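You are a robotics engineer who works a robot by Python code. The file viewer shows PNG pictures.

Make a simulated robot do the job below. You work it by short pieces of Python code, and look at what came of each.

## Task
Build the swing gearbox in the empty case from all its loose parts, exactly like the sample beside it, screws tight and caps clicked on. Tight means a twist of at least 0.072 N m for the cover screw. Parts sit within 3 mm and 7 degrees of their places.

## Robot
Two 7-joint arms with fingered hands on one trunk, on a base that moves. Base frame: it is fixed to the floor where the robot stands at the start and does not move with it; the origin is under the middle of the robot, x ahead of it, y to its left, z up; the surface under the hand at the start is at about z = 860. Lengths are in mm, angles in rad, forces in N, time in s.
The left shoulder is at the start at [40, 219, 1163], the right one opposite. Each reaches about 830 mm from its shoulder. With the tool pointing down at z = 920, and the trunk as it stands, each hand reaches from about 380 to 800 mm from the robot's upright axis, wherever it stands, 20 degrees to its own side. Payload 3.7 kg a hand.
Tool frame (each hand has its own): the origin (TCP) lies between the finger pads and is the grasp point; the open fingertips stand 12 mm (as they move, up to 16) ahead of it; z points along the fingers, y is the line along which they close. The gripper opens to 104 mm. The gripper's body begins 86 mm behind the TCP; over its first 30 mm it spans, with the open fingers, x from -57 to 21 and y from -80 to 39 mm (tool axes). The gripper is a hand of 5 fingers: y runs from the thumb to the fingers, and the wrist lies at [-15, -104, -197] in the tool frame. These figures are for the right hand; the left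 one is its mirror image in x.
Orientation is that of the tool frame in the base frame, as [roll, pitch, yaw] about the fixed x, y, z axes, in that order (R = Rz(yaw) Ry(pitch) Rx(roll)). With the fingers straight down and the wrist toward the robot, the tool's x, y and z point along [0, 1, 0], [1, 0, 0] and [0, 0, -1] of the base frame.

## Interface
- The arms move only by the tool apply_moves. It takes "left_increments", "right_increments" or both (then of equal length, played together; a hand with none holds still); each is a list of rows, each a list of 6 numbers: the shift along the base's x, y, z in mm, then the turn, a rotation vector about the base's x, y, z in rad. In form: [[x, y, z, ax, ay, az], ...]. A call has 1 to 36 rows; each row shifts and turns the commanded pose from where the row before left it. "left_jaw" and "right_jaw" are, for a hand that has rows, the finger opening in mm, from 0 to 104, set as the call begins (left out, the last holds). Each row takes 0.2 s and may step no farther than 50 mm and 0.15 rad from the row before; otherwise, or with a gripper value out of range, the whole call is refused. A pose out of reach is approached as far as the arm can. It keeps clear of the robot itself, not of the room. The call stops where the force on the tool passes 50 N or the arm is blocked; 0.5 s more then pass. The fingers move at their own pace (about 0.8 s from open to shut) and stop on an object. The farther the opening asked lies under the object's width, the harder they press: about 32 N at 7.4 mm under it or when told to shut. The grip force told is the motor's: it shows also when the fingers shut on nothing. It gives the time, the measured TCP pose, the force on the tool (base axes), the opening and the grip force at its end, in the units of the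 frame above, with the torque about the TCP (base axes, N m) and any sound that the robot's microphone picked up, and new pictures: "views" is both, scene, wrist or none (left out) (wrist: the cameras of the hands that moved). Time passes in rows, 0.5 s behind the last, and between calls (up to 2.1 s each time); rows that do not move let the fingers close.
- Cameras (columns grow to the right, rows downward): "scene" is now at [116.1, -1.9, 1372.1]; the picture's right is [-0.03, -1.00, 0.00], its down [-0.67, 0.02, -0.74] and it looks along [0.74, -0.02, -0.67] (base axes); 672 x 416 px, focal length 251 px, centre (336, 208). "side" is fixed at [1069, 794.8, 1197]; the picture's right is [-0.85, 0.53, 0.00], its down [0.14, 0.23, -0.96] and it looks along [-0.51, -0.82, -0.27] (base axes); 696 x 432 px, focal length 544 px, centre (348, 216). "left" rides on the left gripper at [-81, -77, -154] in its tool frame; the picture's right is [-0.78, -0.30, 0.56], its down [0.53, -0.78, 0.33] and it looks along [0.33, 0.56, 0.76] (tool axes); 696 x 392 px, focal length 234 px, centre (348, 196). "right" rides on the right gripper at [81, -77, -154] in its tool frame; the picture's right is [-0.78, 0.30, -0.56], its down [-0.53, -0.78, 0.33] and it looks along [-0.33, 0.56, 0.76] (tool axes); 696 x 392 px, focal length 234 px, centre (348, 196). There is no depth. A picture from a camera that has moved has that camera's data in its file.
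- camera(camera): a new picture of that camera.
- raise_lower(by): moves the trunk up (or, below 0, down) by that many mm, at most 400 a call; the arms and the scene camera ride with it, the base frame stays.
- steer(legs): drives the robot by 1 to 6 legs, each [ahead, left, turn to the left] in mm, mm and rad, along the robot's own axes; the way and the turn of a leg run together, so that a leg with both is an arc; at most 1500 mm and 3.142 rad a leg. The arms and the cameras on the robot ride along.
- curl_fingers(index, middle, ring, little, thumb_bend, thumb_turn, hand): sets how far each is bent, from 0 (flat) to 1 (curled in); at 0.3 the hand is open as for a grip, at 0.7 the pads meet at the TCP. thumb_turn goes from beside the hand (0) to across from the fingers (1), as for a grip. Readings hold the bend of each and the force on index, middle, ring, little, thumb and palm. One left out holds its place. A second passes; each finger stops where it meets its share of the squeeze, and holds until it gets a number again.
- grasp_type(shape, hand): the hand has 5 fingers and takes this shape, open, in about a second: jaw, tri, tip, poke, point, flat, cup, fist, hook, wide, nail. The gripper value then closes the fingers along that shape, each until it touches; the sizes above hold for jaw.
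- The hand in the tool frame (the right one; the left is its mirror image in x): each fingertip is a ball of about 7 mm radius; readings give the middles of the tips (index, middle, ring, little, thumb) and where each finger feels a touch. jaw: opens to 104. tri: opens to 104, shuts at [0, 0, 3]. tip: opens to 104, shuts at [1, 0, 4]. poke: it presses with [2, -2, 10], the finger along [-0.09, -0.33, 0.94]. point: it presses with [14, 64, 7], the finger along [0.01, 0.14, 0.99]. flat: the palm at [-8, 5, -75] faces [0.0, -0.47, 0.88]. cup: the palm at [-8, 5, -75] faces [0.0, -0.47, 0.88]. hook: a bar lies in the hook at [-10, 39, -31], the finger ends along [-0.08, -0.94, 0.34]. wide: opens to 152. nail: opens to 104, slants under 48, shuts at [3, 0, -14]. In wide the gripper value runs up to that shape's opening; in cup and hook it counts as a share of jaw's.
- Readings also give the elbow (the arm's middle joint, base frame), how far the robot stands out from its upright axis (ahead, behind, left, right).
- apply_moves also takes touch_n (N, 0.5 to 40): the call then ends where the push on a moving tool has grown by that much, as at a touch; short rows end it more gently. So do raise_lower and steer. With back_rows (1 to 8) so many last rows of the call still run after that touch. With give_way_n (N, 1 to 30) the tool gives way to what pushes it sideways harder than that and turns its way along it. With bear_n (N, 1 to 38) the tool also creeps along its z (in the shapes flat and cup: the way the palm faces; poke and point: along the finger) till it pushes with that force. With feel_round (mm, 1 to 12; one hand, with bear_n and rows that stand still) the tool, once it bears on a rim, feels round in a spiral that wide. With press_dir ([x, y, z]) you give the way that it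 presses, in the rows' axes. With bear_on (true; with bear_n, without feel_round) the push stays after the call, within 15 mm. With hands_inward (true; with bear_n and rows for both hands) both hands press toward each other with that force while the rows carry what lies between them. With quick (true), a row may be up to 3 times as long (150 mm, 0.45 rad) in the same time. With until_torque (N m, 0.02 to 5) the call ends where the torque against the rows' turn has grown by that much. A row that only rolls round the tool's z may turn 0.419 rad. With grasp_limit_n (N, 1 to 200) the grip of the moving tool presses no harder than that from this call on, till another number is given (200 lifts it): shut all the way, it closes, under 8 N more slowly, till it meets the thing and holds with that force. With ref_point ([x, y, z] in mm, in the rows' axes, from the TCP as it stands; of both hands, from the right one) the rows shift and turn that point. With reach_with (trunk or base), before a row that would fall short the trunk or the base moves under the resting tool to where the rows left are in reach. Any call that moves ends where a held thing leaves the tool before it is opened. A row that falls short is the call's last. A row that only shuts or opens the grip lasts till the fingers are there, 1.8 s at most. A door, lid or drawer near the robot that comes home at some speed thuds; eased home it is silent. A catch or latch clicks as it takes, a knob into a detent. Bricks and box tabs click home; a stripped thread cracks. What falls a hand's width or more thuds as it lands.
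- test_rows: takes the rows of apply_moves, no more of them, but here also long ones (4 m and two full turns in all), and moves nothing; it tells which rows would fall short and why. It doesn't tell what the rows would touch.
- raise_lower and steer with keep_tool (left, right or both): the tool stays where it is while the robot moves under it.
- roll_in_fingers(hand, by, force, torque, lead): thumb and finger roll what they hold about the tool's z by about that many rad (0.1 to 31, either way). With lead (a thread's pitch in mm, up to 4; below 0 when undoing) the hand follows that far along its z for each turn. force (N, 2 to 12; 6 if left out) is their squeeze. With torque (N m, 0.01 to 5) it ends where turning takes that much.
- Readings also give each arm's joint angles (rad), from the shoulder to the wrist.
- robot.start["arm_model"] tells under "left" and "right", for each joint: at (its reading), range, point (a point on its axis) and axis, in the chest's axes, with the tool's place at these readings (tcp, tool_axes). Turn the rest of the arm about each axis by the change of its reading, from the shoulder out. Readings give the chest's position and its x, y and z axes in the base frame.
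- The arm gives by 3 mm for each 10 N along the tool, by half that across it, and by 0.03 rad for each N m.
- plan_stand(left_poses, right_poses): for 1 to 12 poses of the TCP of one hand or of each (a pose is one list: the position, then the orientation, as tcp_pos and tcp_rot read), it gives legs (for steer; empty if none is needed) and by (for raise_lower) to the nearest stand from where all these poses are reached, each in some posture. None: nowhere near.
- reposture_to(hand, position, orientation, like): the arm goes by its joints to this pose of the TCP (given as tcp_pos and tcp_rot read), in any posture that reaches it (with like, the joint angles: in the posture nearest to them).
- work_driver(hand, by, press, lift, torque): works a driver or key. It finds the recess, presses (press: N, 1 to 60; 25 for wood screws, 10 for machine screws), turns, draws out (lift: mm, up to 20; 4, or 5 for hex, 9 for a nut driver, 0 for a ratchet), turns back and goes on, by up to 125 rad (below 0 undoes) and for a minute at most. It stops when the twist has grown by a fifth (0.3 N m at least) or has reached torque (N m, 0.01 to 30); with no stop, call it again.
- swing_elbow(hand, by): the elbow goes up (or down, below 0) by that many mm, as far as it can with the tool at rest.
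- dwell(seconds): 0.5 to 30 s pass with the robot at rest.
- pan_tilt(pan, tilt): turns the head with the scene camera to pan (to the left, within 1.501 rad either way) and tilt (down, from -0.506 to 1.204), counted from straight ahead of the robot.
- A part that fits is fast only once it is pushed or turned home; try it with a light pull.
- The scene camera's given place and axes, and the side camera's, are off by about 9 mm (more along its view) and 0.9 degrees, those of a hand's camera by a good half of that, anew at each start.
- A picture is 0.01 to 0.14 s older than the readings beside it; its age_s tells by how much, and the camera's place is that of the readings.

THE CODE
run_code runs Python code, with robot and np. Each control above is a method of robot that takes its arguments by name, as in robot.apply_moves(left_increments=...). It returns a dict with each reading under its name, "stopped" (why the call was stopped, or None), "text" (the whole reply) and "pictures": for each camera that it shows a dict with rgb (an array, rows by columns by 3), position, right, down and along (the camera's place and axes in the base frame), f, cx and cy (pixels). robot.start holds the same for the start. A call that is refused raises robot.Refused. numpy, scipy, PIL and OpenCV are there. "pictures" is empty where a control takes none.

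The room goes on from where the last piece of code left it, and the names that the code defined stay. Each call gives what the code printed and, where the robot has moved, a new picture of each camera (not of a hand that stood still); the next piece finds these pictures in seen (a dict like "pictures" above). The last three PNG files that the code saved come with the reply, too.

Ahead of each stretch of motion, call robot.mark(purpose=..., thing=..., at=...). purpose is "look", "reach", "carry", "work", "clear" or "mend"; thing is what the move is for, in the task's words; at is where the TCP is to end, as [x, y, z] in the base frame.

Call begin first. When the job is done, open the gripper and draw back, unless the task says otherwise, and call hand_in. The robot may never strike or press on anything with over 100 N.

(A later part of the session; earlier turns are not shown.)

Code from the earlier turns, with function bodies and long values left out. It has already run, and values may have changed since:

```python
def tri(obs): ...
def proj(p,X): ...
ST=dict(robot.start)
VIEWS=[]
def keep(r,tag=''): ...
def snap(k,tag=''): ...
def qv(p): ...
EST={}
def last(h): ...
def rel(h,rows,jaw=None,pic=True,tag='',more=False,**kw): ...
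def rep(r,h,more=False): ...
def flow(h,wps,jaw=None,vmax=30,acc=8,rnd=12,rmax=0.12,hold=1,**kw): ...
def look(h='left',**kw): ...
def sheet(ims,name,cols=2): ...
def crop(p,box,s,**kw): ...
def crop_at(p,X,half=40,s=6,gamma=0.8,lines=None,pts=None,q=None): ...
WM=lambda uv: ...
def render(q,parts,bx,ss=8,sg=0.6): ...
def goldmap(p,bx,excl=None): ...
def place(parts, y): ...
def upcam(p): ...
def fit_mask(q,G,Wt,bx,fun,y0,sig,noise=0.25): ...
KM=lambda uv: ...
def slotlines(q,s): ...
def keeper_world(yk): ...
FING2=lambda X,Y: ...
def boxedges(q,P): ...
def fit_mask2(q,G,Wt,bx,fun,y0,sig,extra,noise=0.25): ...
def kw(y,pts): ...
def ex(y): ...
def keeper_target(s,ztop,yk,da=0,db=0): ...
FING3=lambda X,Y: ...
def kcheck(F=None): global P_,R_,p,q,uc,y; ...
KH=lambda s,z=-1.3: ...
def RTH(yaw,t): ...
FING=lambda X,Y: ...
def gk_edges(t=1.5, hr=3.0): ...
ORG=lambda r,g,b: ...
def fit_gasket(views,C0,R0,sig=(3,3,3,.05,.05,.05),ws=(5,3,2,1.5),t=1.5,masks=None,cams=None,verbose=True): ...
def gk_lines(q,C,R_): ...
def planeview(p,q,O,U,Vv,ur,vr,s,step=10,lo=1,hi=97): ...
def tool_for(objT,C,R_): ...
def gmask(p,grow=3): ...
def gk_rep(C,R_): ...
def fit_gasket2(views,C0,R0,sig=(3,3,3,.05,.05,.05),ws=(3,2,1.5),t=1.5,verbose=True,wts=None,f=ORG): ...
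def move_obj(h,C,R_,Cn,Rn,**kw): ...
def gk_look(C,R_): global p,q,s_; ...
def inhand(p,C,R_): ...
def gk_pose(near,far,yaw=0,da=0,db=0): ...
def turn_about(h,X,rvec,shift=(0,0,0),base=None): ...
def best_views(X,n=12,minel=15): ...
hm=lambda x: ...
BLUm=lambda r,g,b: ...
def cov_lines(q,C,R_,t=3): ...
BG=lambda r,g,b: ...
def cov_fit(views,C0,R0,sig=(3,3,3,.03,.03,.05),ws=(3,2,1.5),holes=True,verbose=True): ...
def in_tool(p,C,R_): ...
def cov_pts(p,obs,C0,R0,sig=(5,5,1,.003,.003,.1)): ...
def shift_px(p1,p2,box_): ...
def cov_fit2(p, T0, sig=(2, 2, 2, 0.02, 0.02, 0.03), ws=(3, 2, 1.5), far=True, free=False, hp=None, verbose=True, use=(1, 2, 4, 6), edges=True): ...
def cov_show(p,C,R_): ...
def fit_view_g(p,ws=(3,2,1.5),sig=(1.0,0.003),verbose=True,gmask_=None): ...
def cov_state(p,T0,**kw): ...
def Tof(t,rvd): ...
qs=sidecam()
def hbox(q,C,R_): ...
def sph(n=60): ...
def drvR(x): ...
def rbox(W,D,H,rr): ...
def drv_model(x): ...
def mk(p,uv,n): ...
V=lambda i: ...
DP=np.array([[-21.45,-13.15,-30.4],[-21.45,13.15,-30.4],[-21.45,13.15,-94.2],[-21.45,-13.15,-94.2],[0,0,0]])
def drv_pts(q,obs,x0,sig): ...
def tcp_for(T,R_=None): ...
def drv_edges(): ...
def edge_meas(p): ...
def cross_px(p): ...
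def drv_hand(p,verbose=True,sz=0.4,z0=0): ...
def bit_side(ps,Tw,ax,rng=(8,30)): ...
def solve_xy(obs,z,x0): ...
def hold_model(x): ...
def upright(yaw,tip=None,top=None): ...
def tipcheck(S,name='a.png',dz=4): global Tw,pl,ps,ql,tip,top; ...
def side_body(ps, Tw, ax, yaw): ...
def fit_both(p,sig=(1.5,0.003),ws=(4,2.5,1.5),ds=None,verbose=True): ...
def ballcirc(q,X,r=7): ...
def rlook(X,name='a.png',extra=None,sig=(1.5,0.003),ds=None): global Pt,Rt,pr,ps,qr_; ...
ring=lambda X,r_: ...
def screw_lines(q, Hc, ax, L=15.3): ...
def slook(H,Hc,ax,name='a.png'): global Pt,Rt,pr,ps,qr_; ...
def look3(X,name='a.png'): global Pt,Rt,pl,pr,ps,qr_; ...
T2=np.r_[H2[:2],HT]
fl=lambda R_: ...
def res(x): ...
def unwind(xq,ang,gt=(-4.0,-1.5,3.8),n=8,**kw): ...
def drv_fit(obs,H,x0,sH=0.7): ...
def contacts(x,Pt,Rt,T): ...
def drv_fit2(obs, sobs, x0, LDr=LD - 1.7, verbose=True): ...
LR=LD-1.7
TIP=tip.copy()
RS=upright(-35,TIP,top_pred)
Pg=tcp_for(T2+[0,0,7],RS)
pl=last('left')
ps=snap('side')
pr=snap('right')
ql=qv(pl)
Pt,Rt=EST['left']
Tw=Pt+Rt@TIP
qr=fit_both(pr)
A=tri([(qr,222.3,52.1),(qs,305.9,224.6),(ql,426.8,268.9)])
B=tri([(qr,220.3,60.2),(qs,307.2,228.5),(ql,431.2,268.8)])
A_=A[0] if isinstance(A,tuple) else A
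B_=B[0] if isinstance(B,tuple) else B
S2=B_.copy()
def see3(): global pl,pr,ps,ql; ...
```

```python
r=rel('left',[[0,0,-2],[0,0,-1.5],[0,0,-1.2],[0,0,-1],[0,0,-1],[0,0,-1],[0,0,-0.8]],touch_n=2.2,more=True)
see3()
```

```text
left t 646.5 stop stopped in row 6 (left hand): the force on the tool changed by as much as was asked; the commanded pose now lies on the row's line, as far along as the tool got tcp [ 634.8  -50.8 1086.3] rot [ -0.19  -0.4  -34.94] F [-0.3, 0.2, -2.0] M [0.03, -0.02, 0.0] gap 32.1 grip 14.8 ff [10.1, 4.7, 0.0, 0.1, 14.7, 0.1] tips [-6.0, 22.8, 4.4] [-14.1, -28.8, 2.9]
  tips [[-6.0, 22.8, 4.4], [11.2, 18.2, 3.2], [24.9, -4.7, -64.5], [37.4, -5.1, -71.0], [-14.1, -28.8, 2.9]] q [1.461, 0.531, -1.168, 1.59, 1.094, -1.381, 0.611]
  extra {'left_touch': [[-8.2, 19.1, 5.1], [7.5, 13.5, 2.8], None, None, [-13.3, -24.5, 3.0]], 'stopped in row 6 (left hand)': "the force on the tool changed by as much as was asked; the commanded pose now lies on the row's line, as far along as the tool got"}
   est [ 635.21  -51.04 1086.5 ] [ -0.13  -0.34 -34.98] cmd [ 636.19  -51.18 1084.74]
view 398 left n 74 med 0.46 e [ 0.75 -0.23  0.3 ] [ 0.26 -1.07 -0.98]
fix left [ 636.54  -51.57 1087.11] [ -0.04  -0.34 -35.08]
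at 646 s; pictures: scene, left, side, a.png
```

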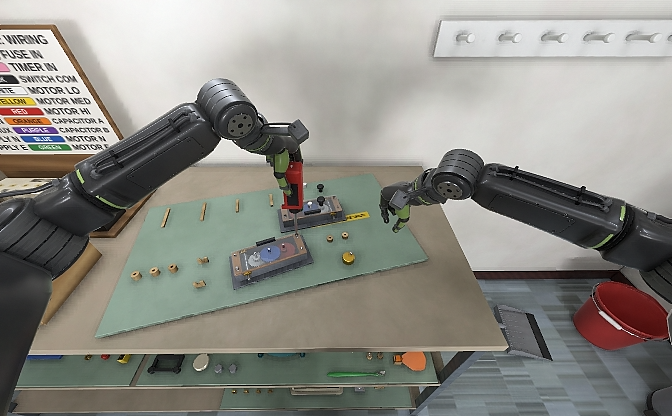

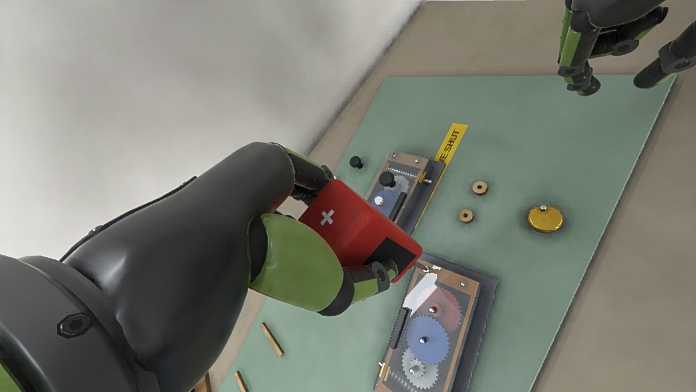

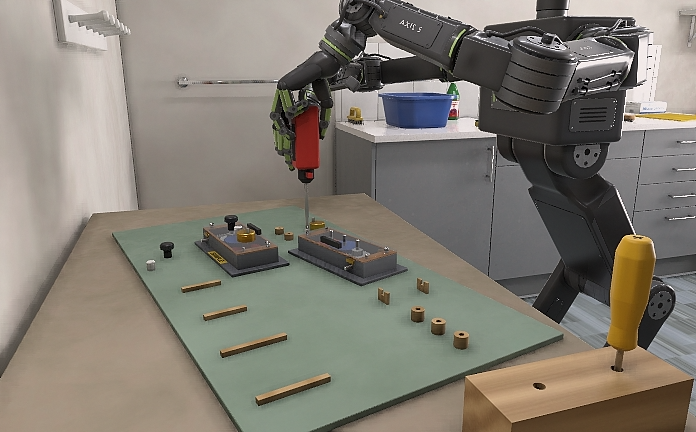

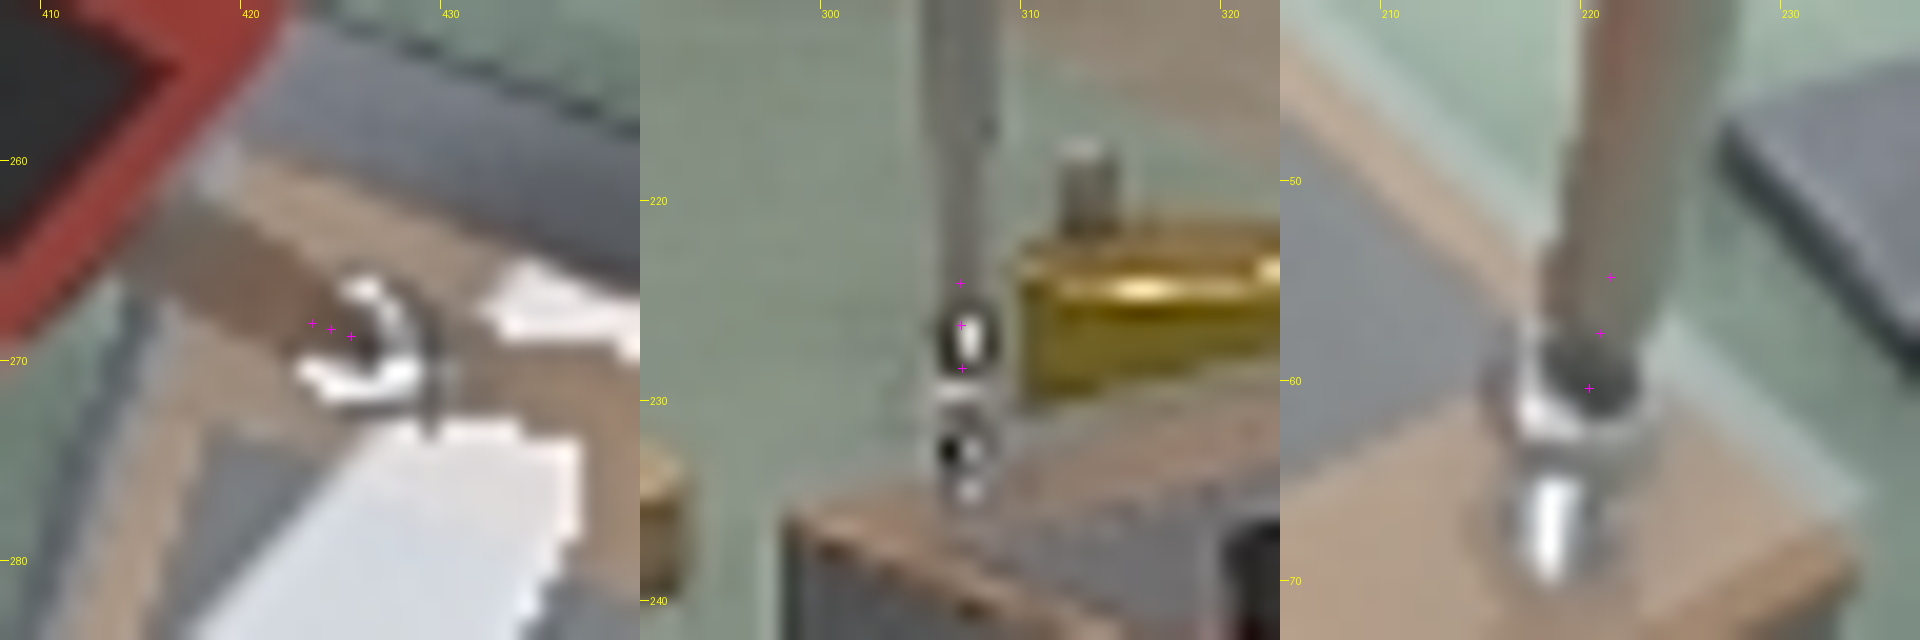

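```python
robot.mark(purpose='mend',thing='driver',at=[635,-51,1086])
r=rel('left',[[0,0,0]]*4,jaw=0,grasp_limit_n=3.5,more=True)
print(ST['left_bend'])
see3()
sheet([crop(pl,(280,160,440,300),6,gamma=0.8),crop(ps,(260,80,380,250),5,gamma=0.8)],'b.png',2)
```

```text
left t 647.8 stop None tcp [ 636.   -49.1 1085.9] rot [ -0.19  -0.4  -34.94] F [0.6, 0.1, -0.7] M [0.0, 0.02, 0.01] gap 34.4 grip 3.8 ff [3.2, 2.5, 0.1, 0.0, 5.8, 0.1] tips [-7.6, 23.6, 5.2] [-5.4, -31.2, 3.0]
  tips [[-7.6, 23.6, 5.2], [9.8, 20.8, 4.4], [25.1, -5.5, -63.4], [37.2, -6.3, -68.7], [-5.4, -31.2, 3.0]] q [1.461, 0.532, -1.168, 1.59, 1.096, -1.382, 0.611]
  extra {'left_mean force': [0.06, -0.09, -0.99], 'left_touch': [[-9.1, 17.7, 4.8], [8.3, 15.0, 4.3], None, None, [-3.0, -25.6, 3.4]], 'right_mean force': [-0.06, 0.06, -0.02]}
   est [ 636.33  -50.42 1086.89] [ -0.1   -0.36 -34.99] cmd [ 636.54  -51.57 1087.11]
[0.57, 0.59, 1.0, 1.0, 0.55, 0.98]
view 401 left n 72 med 0.48 e [-0.14 -0.54  1.84] [ 0.31 -0.72 -0.92]
fix left [ 636.36  -50.81 1089.49] [ -0.05  -0.37 -34.97]
at 648 s; pictures: scene, side, a.png, b.png
```

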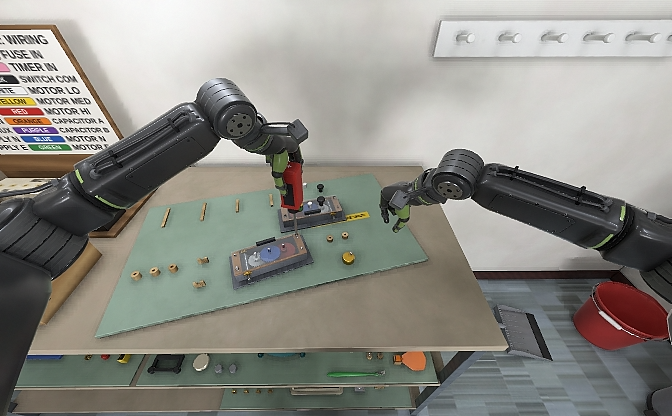

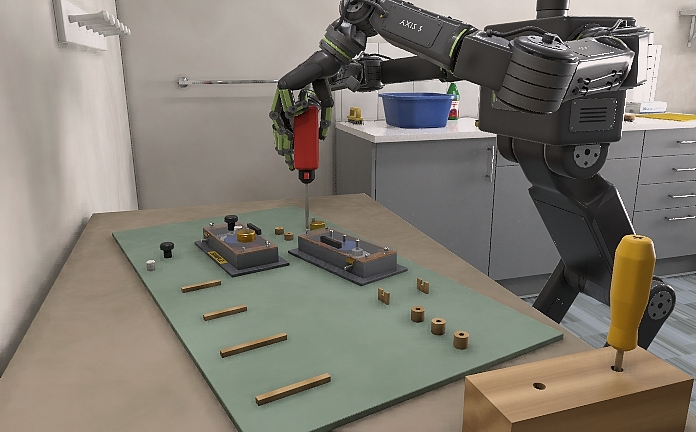

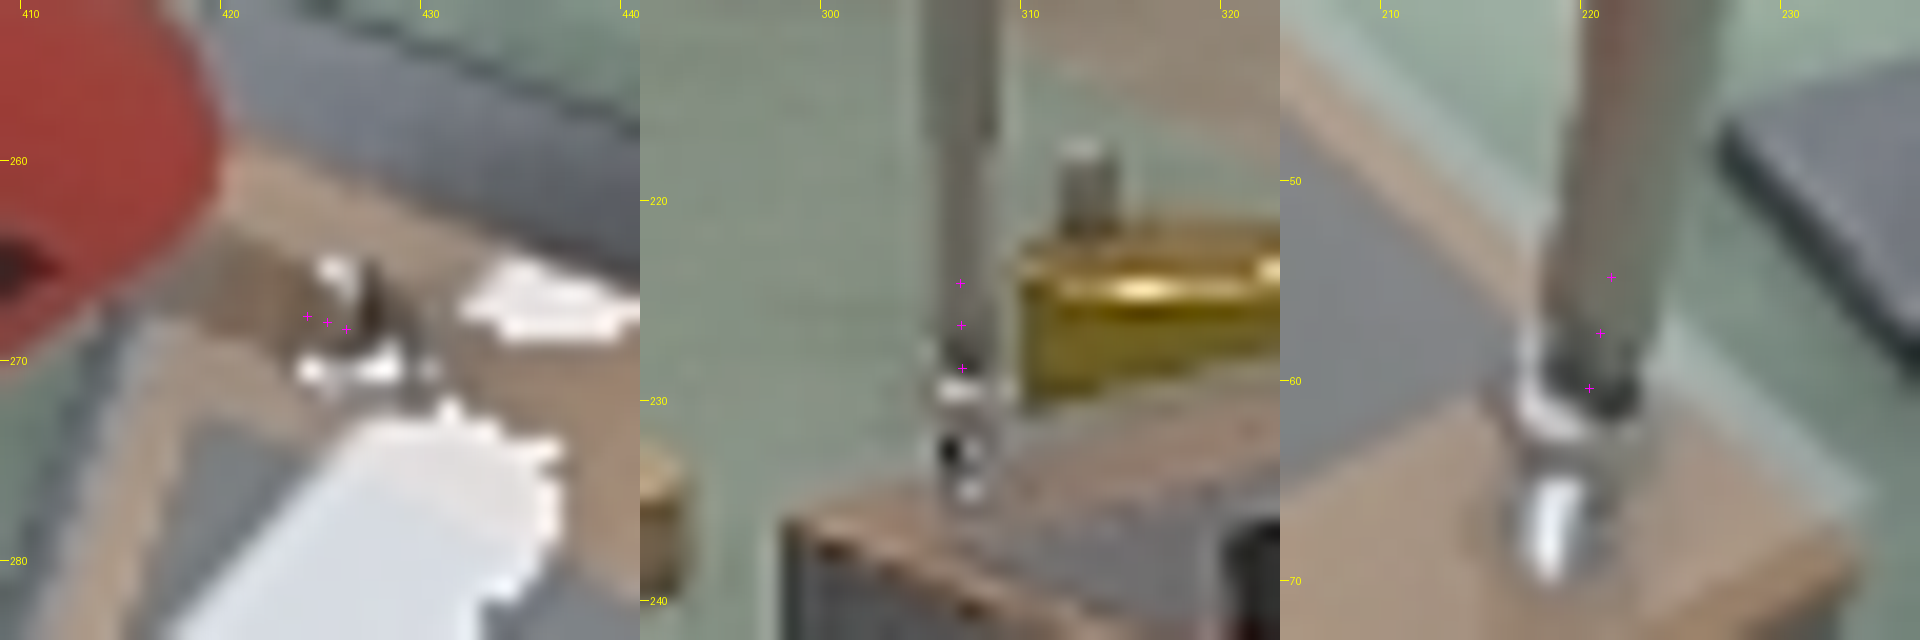

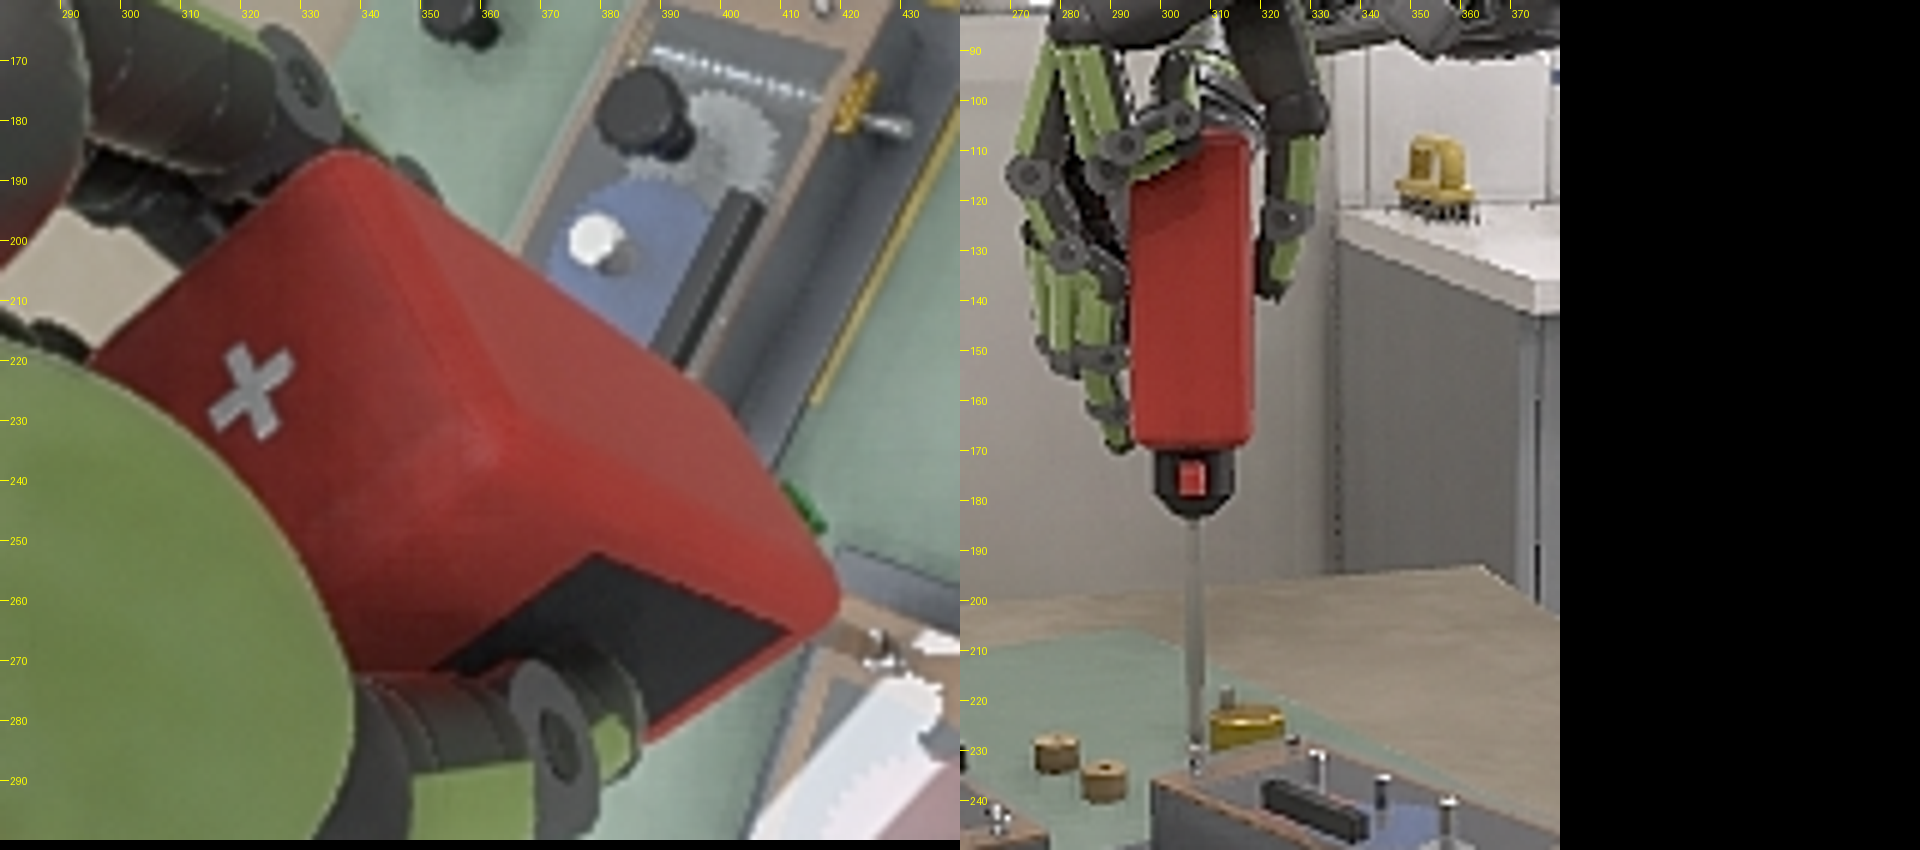

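```python
r=robot.curl_fingers(hand='left',index=0.62,middle=0.578); keep(r); rep(r,'left',True); print(ST['left_bend'])
pl=snap('left')
sheet([crop(pl,(280,160,440,300),6,gamma=0.8),crop(VIEWS[369],(280,160,440,300),6,gamma=0.8)],'b.png',2)
```

```text
left t 648.8 stop None tcp [ 635.9  -49.1 1085.9] rot [ -0.19  -0.4  -34.94] F [-1.1, 0.4, 0.5] M [0.04, 0.02, 0.03] gap 39.8 grip 1.7 ff [1.8, 0.2, 0.1, 0.0, 2.1, 0.0] tips [-8.4, 24.8, 4.3] [-4.4, -30.0, 4.1]
  tips [[-8.4, 24.8, 4.3], [8.9, 24.6, 4.1], [25.1, -5.5, -63.4], [37.0, -7.1, -67.9], [-4.4, -30.0, 4.1]] q [1.463, 0.532, -1.168, 1.59, 1.096, -1.382, 0.609]
  extra {'left_mean force': [-0.18, 0.11, -0.45], 'left_touch': [[-8.3, 18.5, 3.7], None, None, None, [-4.2, -23.4, 4.0]], 'right_mean force': [-0.26, 0.09, -0.11]}
[0.56, 0.57, 1.0, 1.0, 0.55, 0.98]
at 649 s; pictures: scene, left, side, b.png
```

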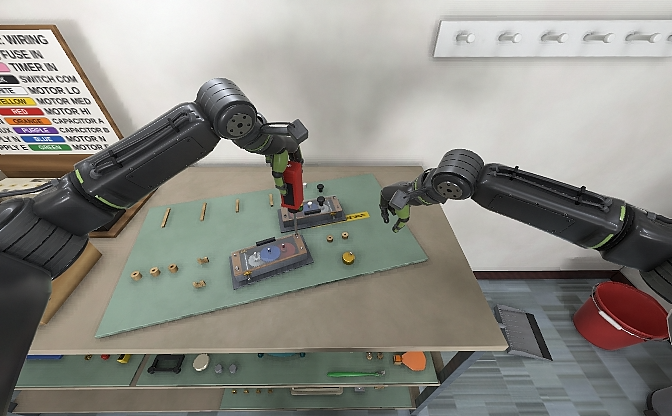

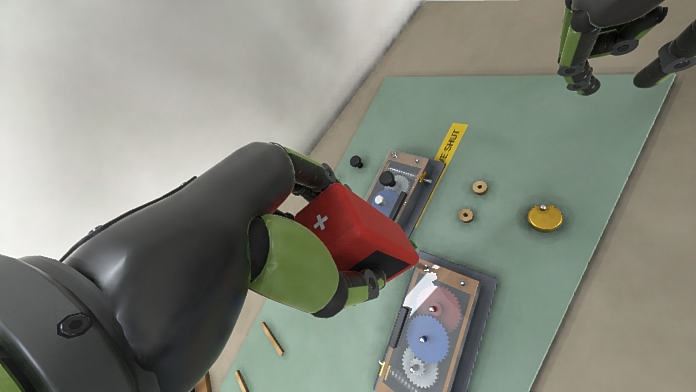

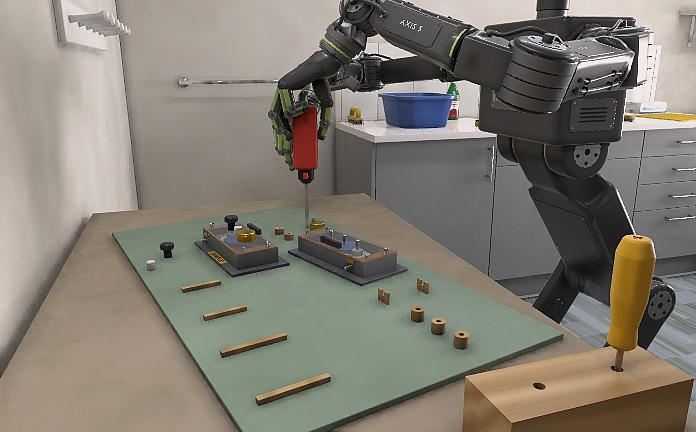

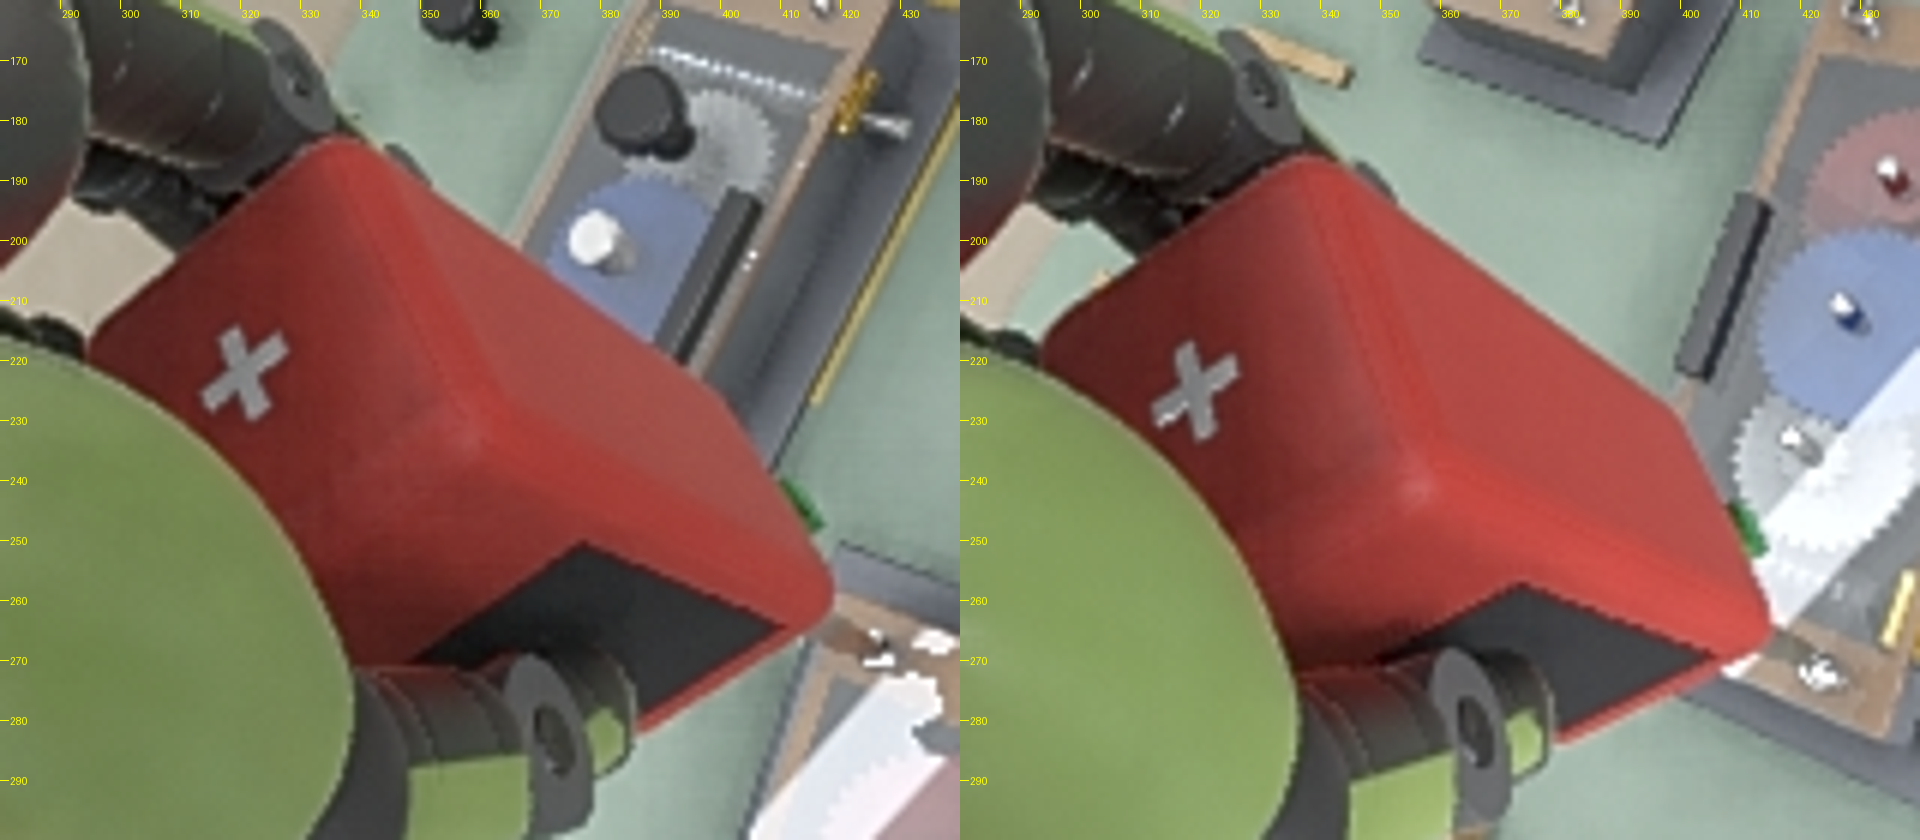

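```python
r=robot.curl_fingers(hand='left',thumb_turn=1.0); keep(r); rep(r,'left',True); print(ST['left_bend'])
pl=snap('left')
sheet([crop(pl,(280,160,440,300),6,gamma=0.8),crop(VIEWS[369],(280,160,440,300),6,gamma=0.8)],'b.png',2)
```

```text
left t 649.6 stop None tcp [ 636.   -49.2 1085.6] rot [ -0.01  -0.22 -35.05] F [-0.8, 0.5, -1.1] M [0.0, 0.05, 0.03] gap 40.1 grip 2.5 ff [1.4, 0.8, 0.0, 0.0, 2.3, 0.0] tips [-8.4, 24.8, 4.3] [-2.2, -30.6, 2.9]
  tips [[-8.4, 24.8, 4.3], [8.9, 24.6, 4.1], [25.1, -5.5, -63.4], [37.0, -7.1, -67.9], [-2.2, -30.6, 2.9]] q [1.461, 0.532, -1.168, 1.59, 1.096, -1.382, 0.611]
  extra {'left_mean force': [-0.21, 0.04, -0.32], 'left_touch': [[-8.8, 18.8, 3.9], [9.5, 17.5, 3.4], None, None, [-2.2, -22.6, 3.3]], 'right_mean force': [-0.21, 0.03, 0.16]}
[0.56, 0.57, 1.0, 1.0, 0.54, 0.99]
at 650 s; pictures: scene, side, b.png
```

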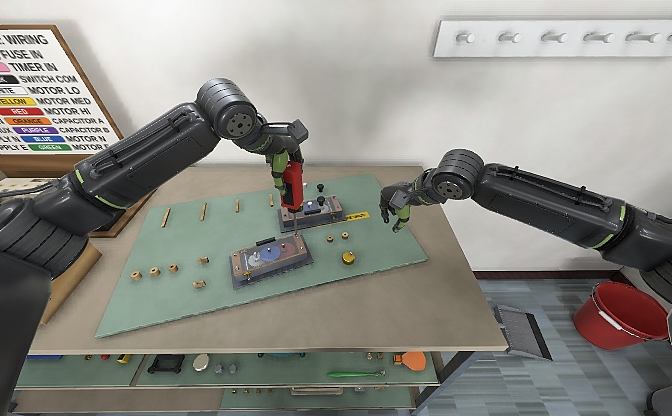

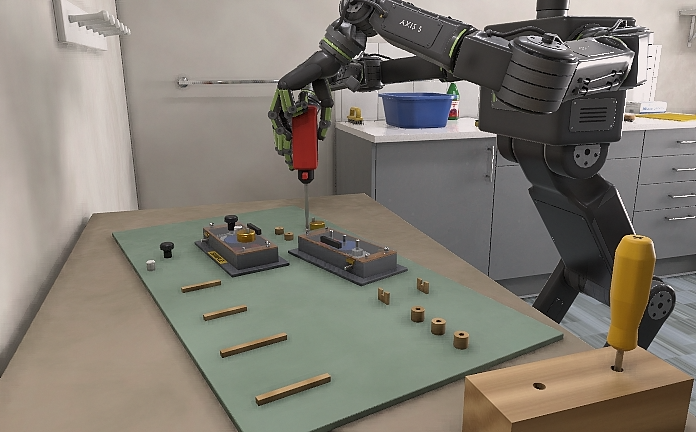

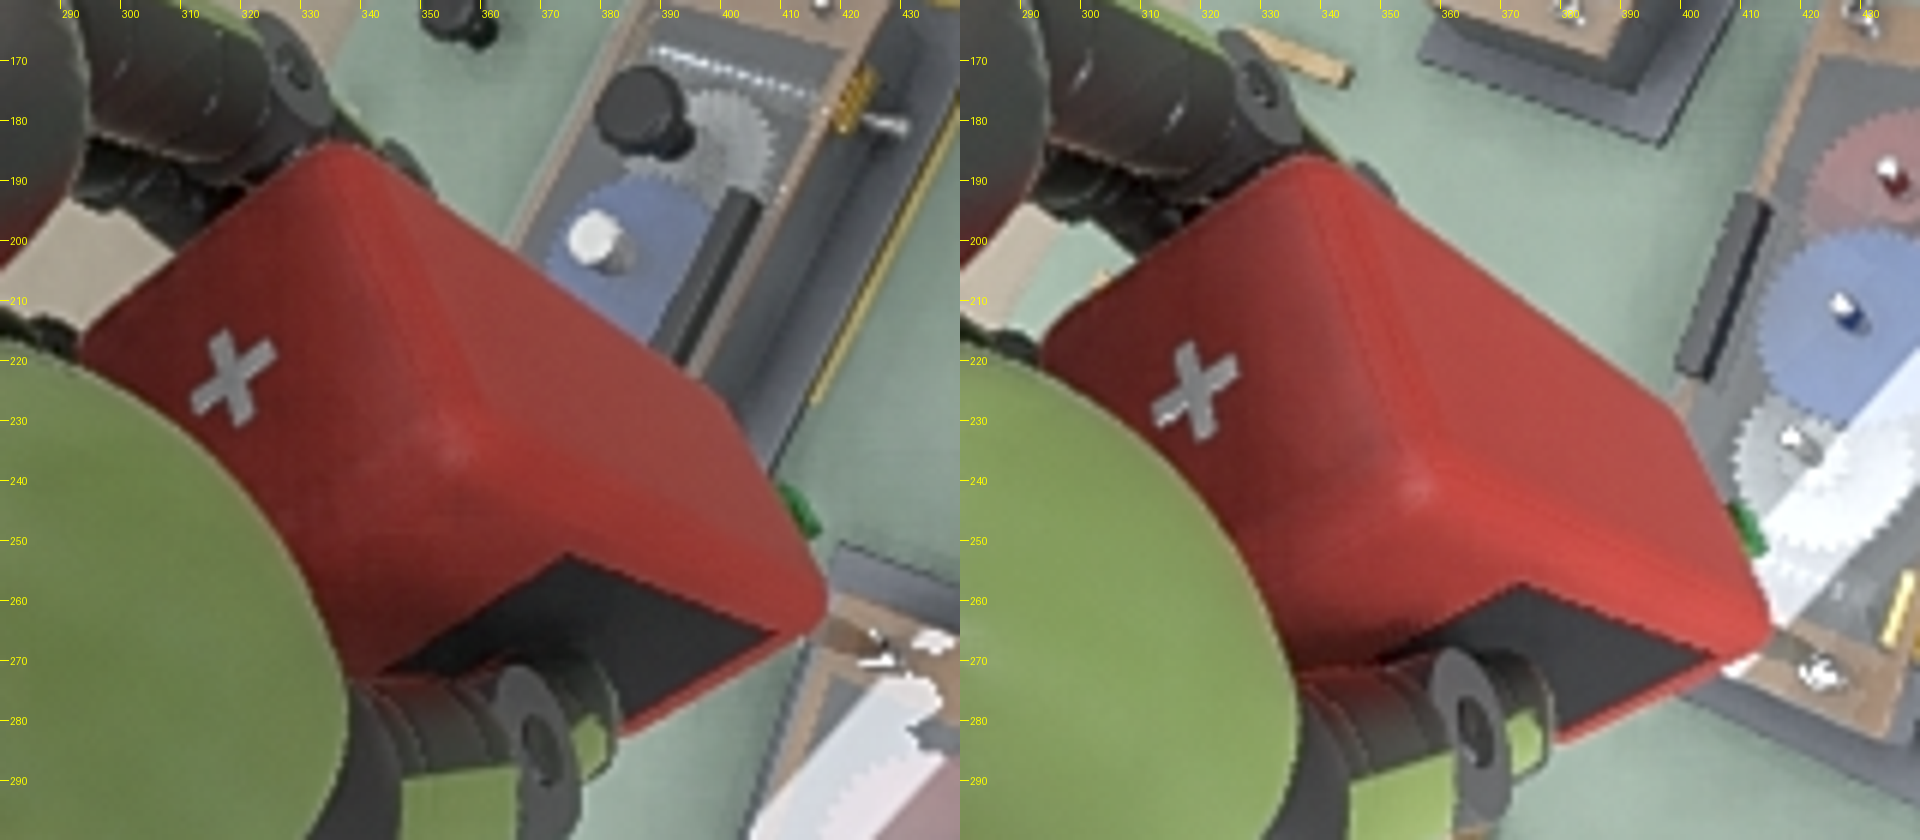

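```python
r=rel('left',[[0,0,0]]*2,jaw=0,grasp_limit_n=200,more=True); print(ST['left_bend'],ST['left_shape'])
see3()
sheet([crop(pl,(280,160,440,300),6,gamma=0.8),crop(VIEWS[369],(280,160,440,300),6,gamma=0.8)],'b.png',2)
```

```text
left t 650.5 stop None tcp [ 635.8  -49.1 1085.6] rot [ -0.01  -0.22 -35.05] F [-1.0, 0.2, -1.0] M [0.04, 0.02, 0.0] gap 30.7 grip 32.0 ff [15.8, 14.6, 0.1, 0.0, 30.6, 0.0] tips [-8.6, 23.4, 3.6] [-0.9, -25.4, 3.2]
  tips [[-8.6, 23.4, 3.6], [10.2, 24.6, 3.1], [25.1, -5.5, -63.4], [35.7, -7.4, -68.0], [-0.9, -25.4, 3.2]] q [1.461, 0.532, -1.168, 1.592, 1.096, -1.382, 0.611]
  extra {'left_mean force': [-0.2, 0.15, -1.29], 'left_touch': [[-8.9, 20.1, 4.2], [8.0, 20.0, 3.1], None, None, [-1.9, -21.8, 2.8]], 'right_mean force': [0.06, -0.08, -0.11]}
   est [ 636.15  -50.11 1087.66] [ -0.05  -0.29 -34.98] cmd [ 636.36  -50.81 1089.49]
[0.57, 0.58, 1.0, 1.0, 0.55, 1.0] tri
view 406 left n 77 med 0.37 e [-0.21 -0.15  0.69] [ 0.47 -0.08 -1.67]
fix left [ 636.05  -50.44 1087.97] [ -0.05  -0.26 -35.03]
at 650 s; pictures: scene, left, side, a.png, b.png
```

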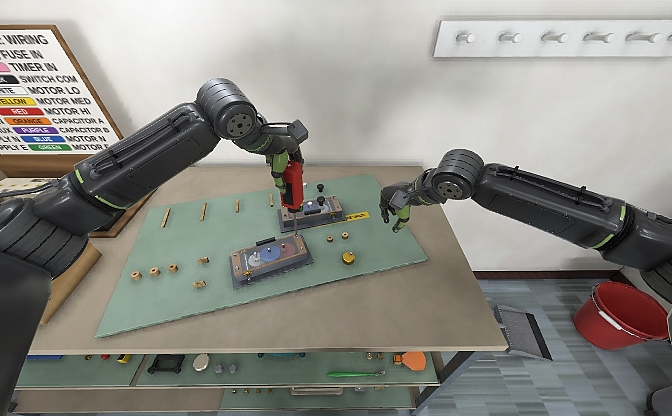

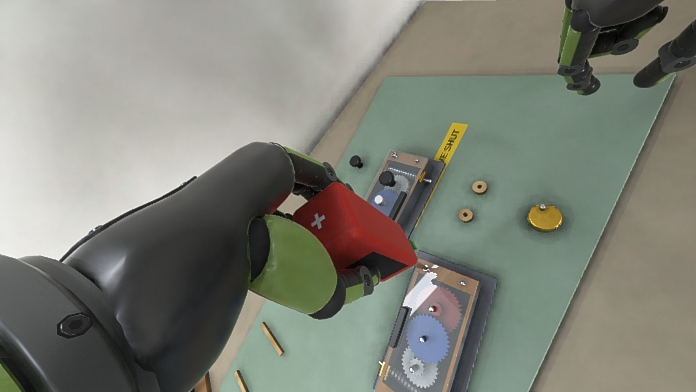

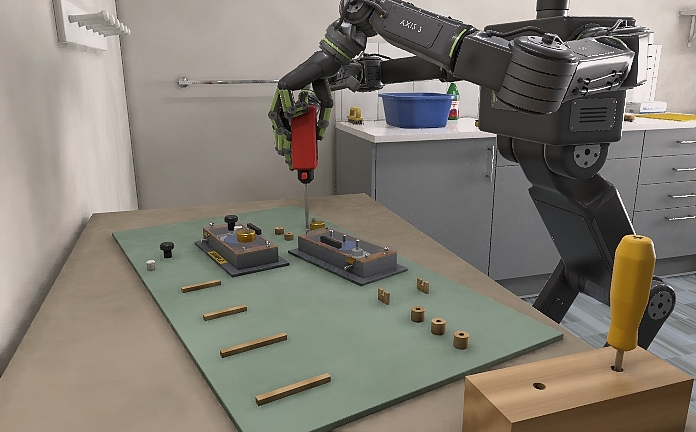

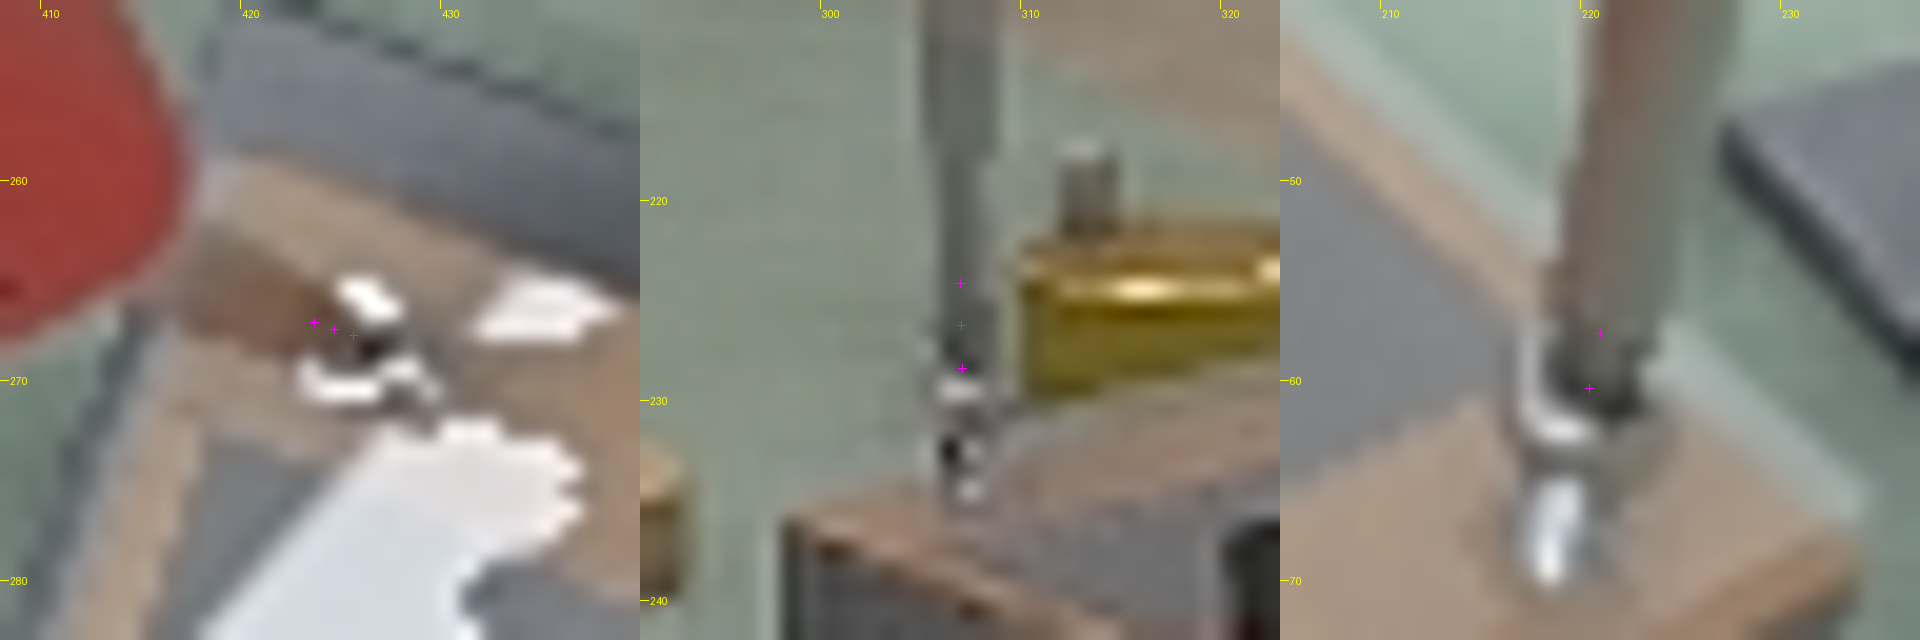

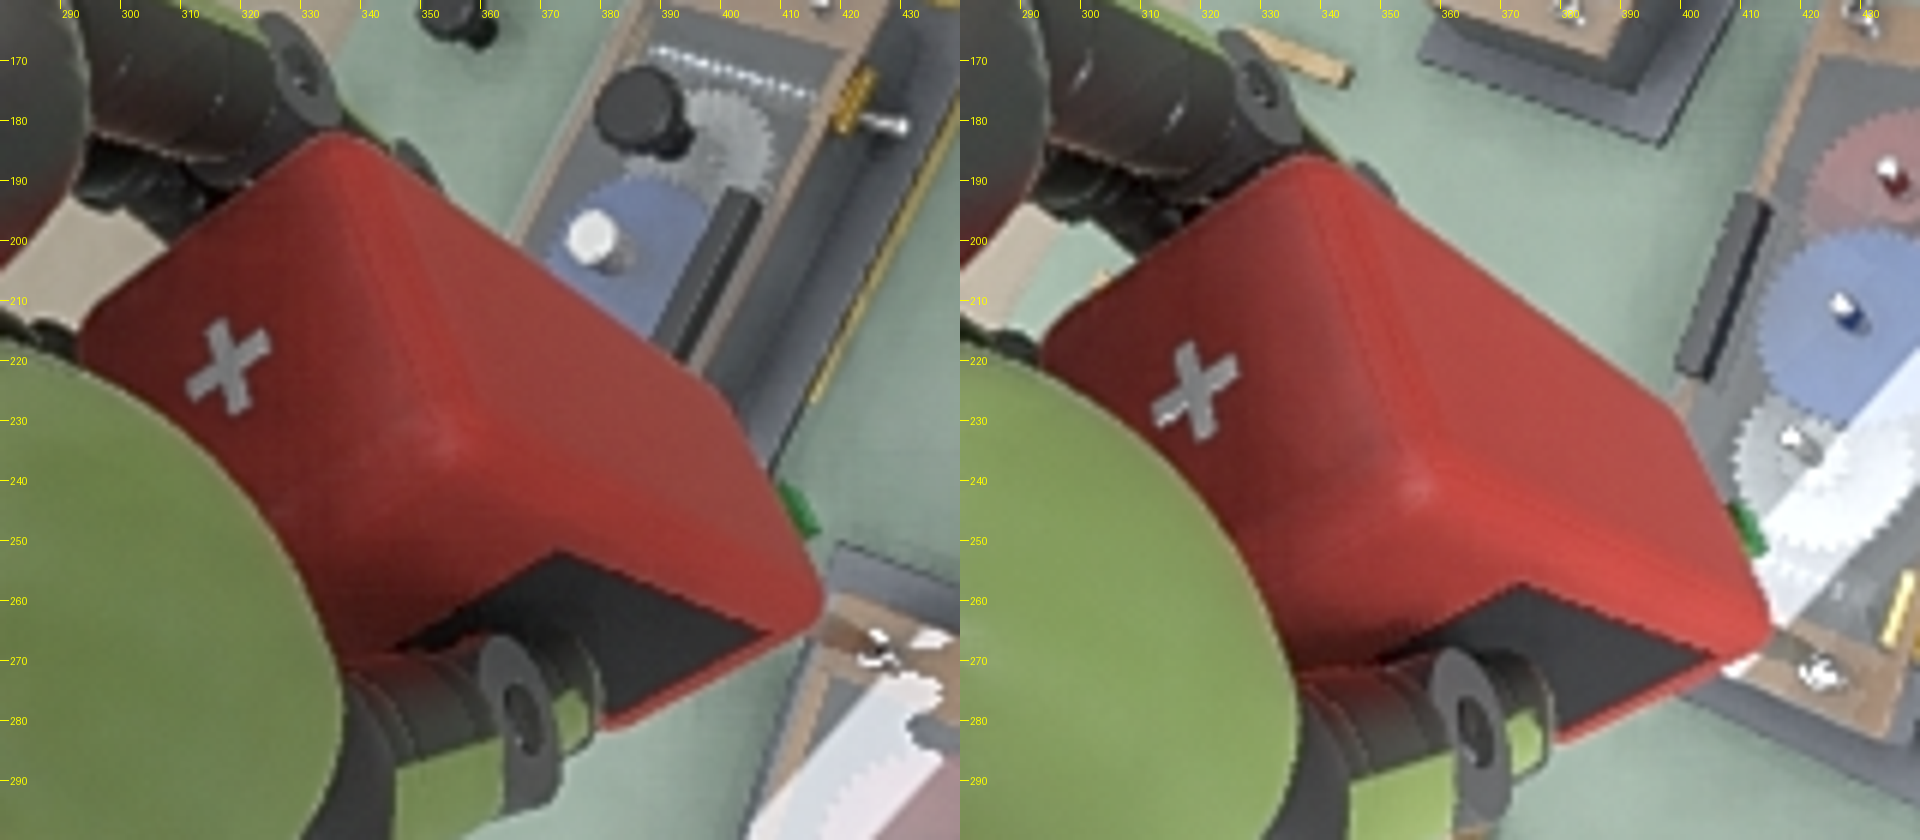

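```python
ql=qv(pl); Pt,Rt=EST['left']
xd,tip,top=drv_fit2([(DP[0],(373.3,251.5),.5),(DP[3],(408.3,265.3),.5),(DP[4],(318.0,221.0),.5)],[([0,0,-LR+82],(306.6,184),(.3,5)),([0,0,-LR+4],(307.3,228),(.3,2))],np.r_[Pt+[0,0,46],0,0,np.radians(-35)])
robot.mark(purpose='work',thing='cover screw',at=[636,-50,1079])
r=rel('left',[[0,0,0,0,0,-0.0008]]*30,bear_n=11,press_dir=[0,0,-1],until_torque=0.15,more=True)
print(r['text'][:600])
see3()
```

```text
top [ 632.54  -56.31 1134.55] ang [  2.24  -0.58 -31.69] res [ 0.5 -0.4  0.5  1.1 -0.6  0.1 -1.8  0.1  0.5 -0.4] 
 tip world [634.76 -47.71 915.08] in tool top [ -6.8    0.71 -46.58] tip [  1.41  -3.42 172.89] twist 3.3351466345371605
left t 657.0 stop None tcp [ 635.7  -48.6 1079.9] rot [ -0.54  -0.72 -36.14] F [-1.3, 0.4, 9.2] M [0.01, 0.14, 0.19] gap 30.1 grip 32.2 ff [19.4, 14.0, 0.0, 0.0, 34.3, 0.1] tips [-8.1, 24.4, 3.6] [-10.3, -27.0, 2.7]
  tips [[-8.1, 24.4, 3.6], [8.4, 19.6, 3.0], [25.5, -4.7, -64.2], [36.4, -5.1, -70.5], [-10.3, -27.0, 2.7]] q [1.442, 0.541, -1.162, 1.588, 1.098, -1.356, 0.583]
  extra {'left_touch': [[-8.6, 20.6, 3.7], [8.9, 16.1, 3.0], None, None, [-9.3, -22.8, 3.3]]}
   est [ 636.05  -50.44 1087.97] [ -0.06  -0.26 -36.4 ] cmd [ 636.05  -50.44 1087.97]
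clock: 657.0
left_tcp_pos: [635.7, -48.6, 1079.9]
left_tcp_rot: [3.127, 0.005, 0.94]
left_contact_force: [-1.3, 0.4, 9.2]
left_moment: [0.01, 0.14, 0.19]
left_finger_gap: 30.1
left_grasp_force: 32.2
left_shape: tri
left_bend: [0.57, 0.6, 1.0, 1.0, 0.55, 0.96]
left_finger forces: [19.4, 14.0, 0.0, 0.0, 34.3, 0.1]
left_fingertips: [[-8.1, 24.4, 3.6], [8.4, 19.6, 3.0], [25.5, -4.7, -64.2], [36.4, -5.1, -70.5], [-10.3, -27.0, 2.7]]
left_touch: [[-8.6, 20.6, 3.7], [8.9, 16.1, 3.0], -, -, [-9.3, -22.8, 3.3]]
left_joint angles: [1.442, 0.541, -1.162, 1.588, 1.098, -1.356, 0.583]
left_elbow: [450.0, 2
view 409 left n 72 med 0.46 e [0.59 0.41 0.38] [ 1.12 -0.89  0.21]
fix left [ 636.49  -50.51 1082.47] [ -0.44  -0.76 -36.24]
at 657 s; pictures: scene, left, side, a.png
```

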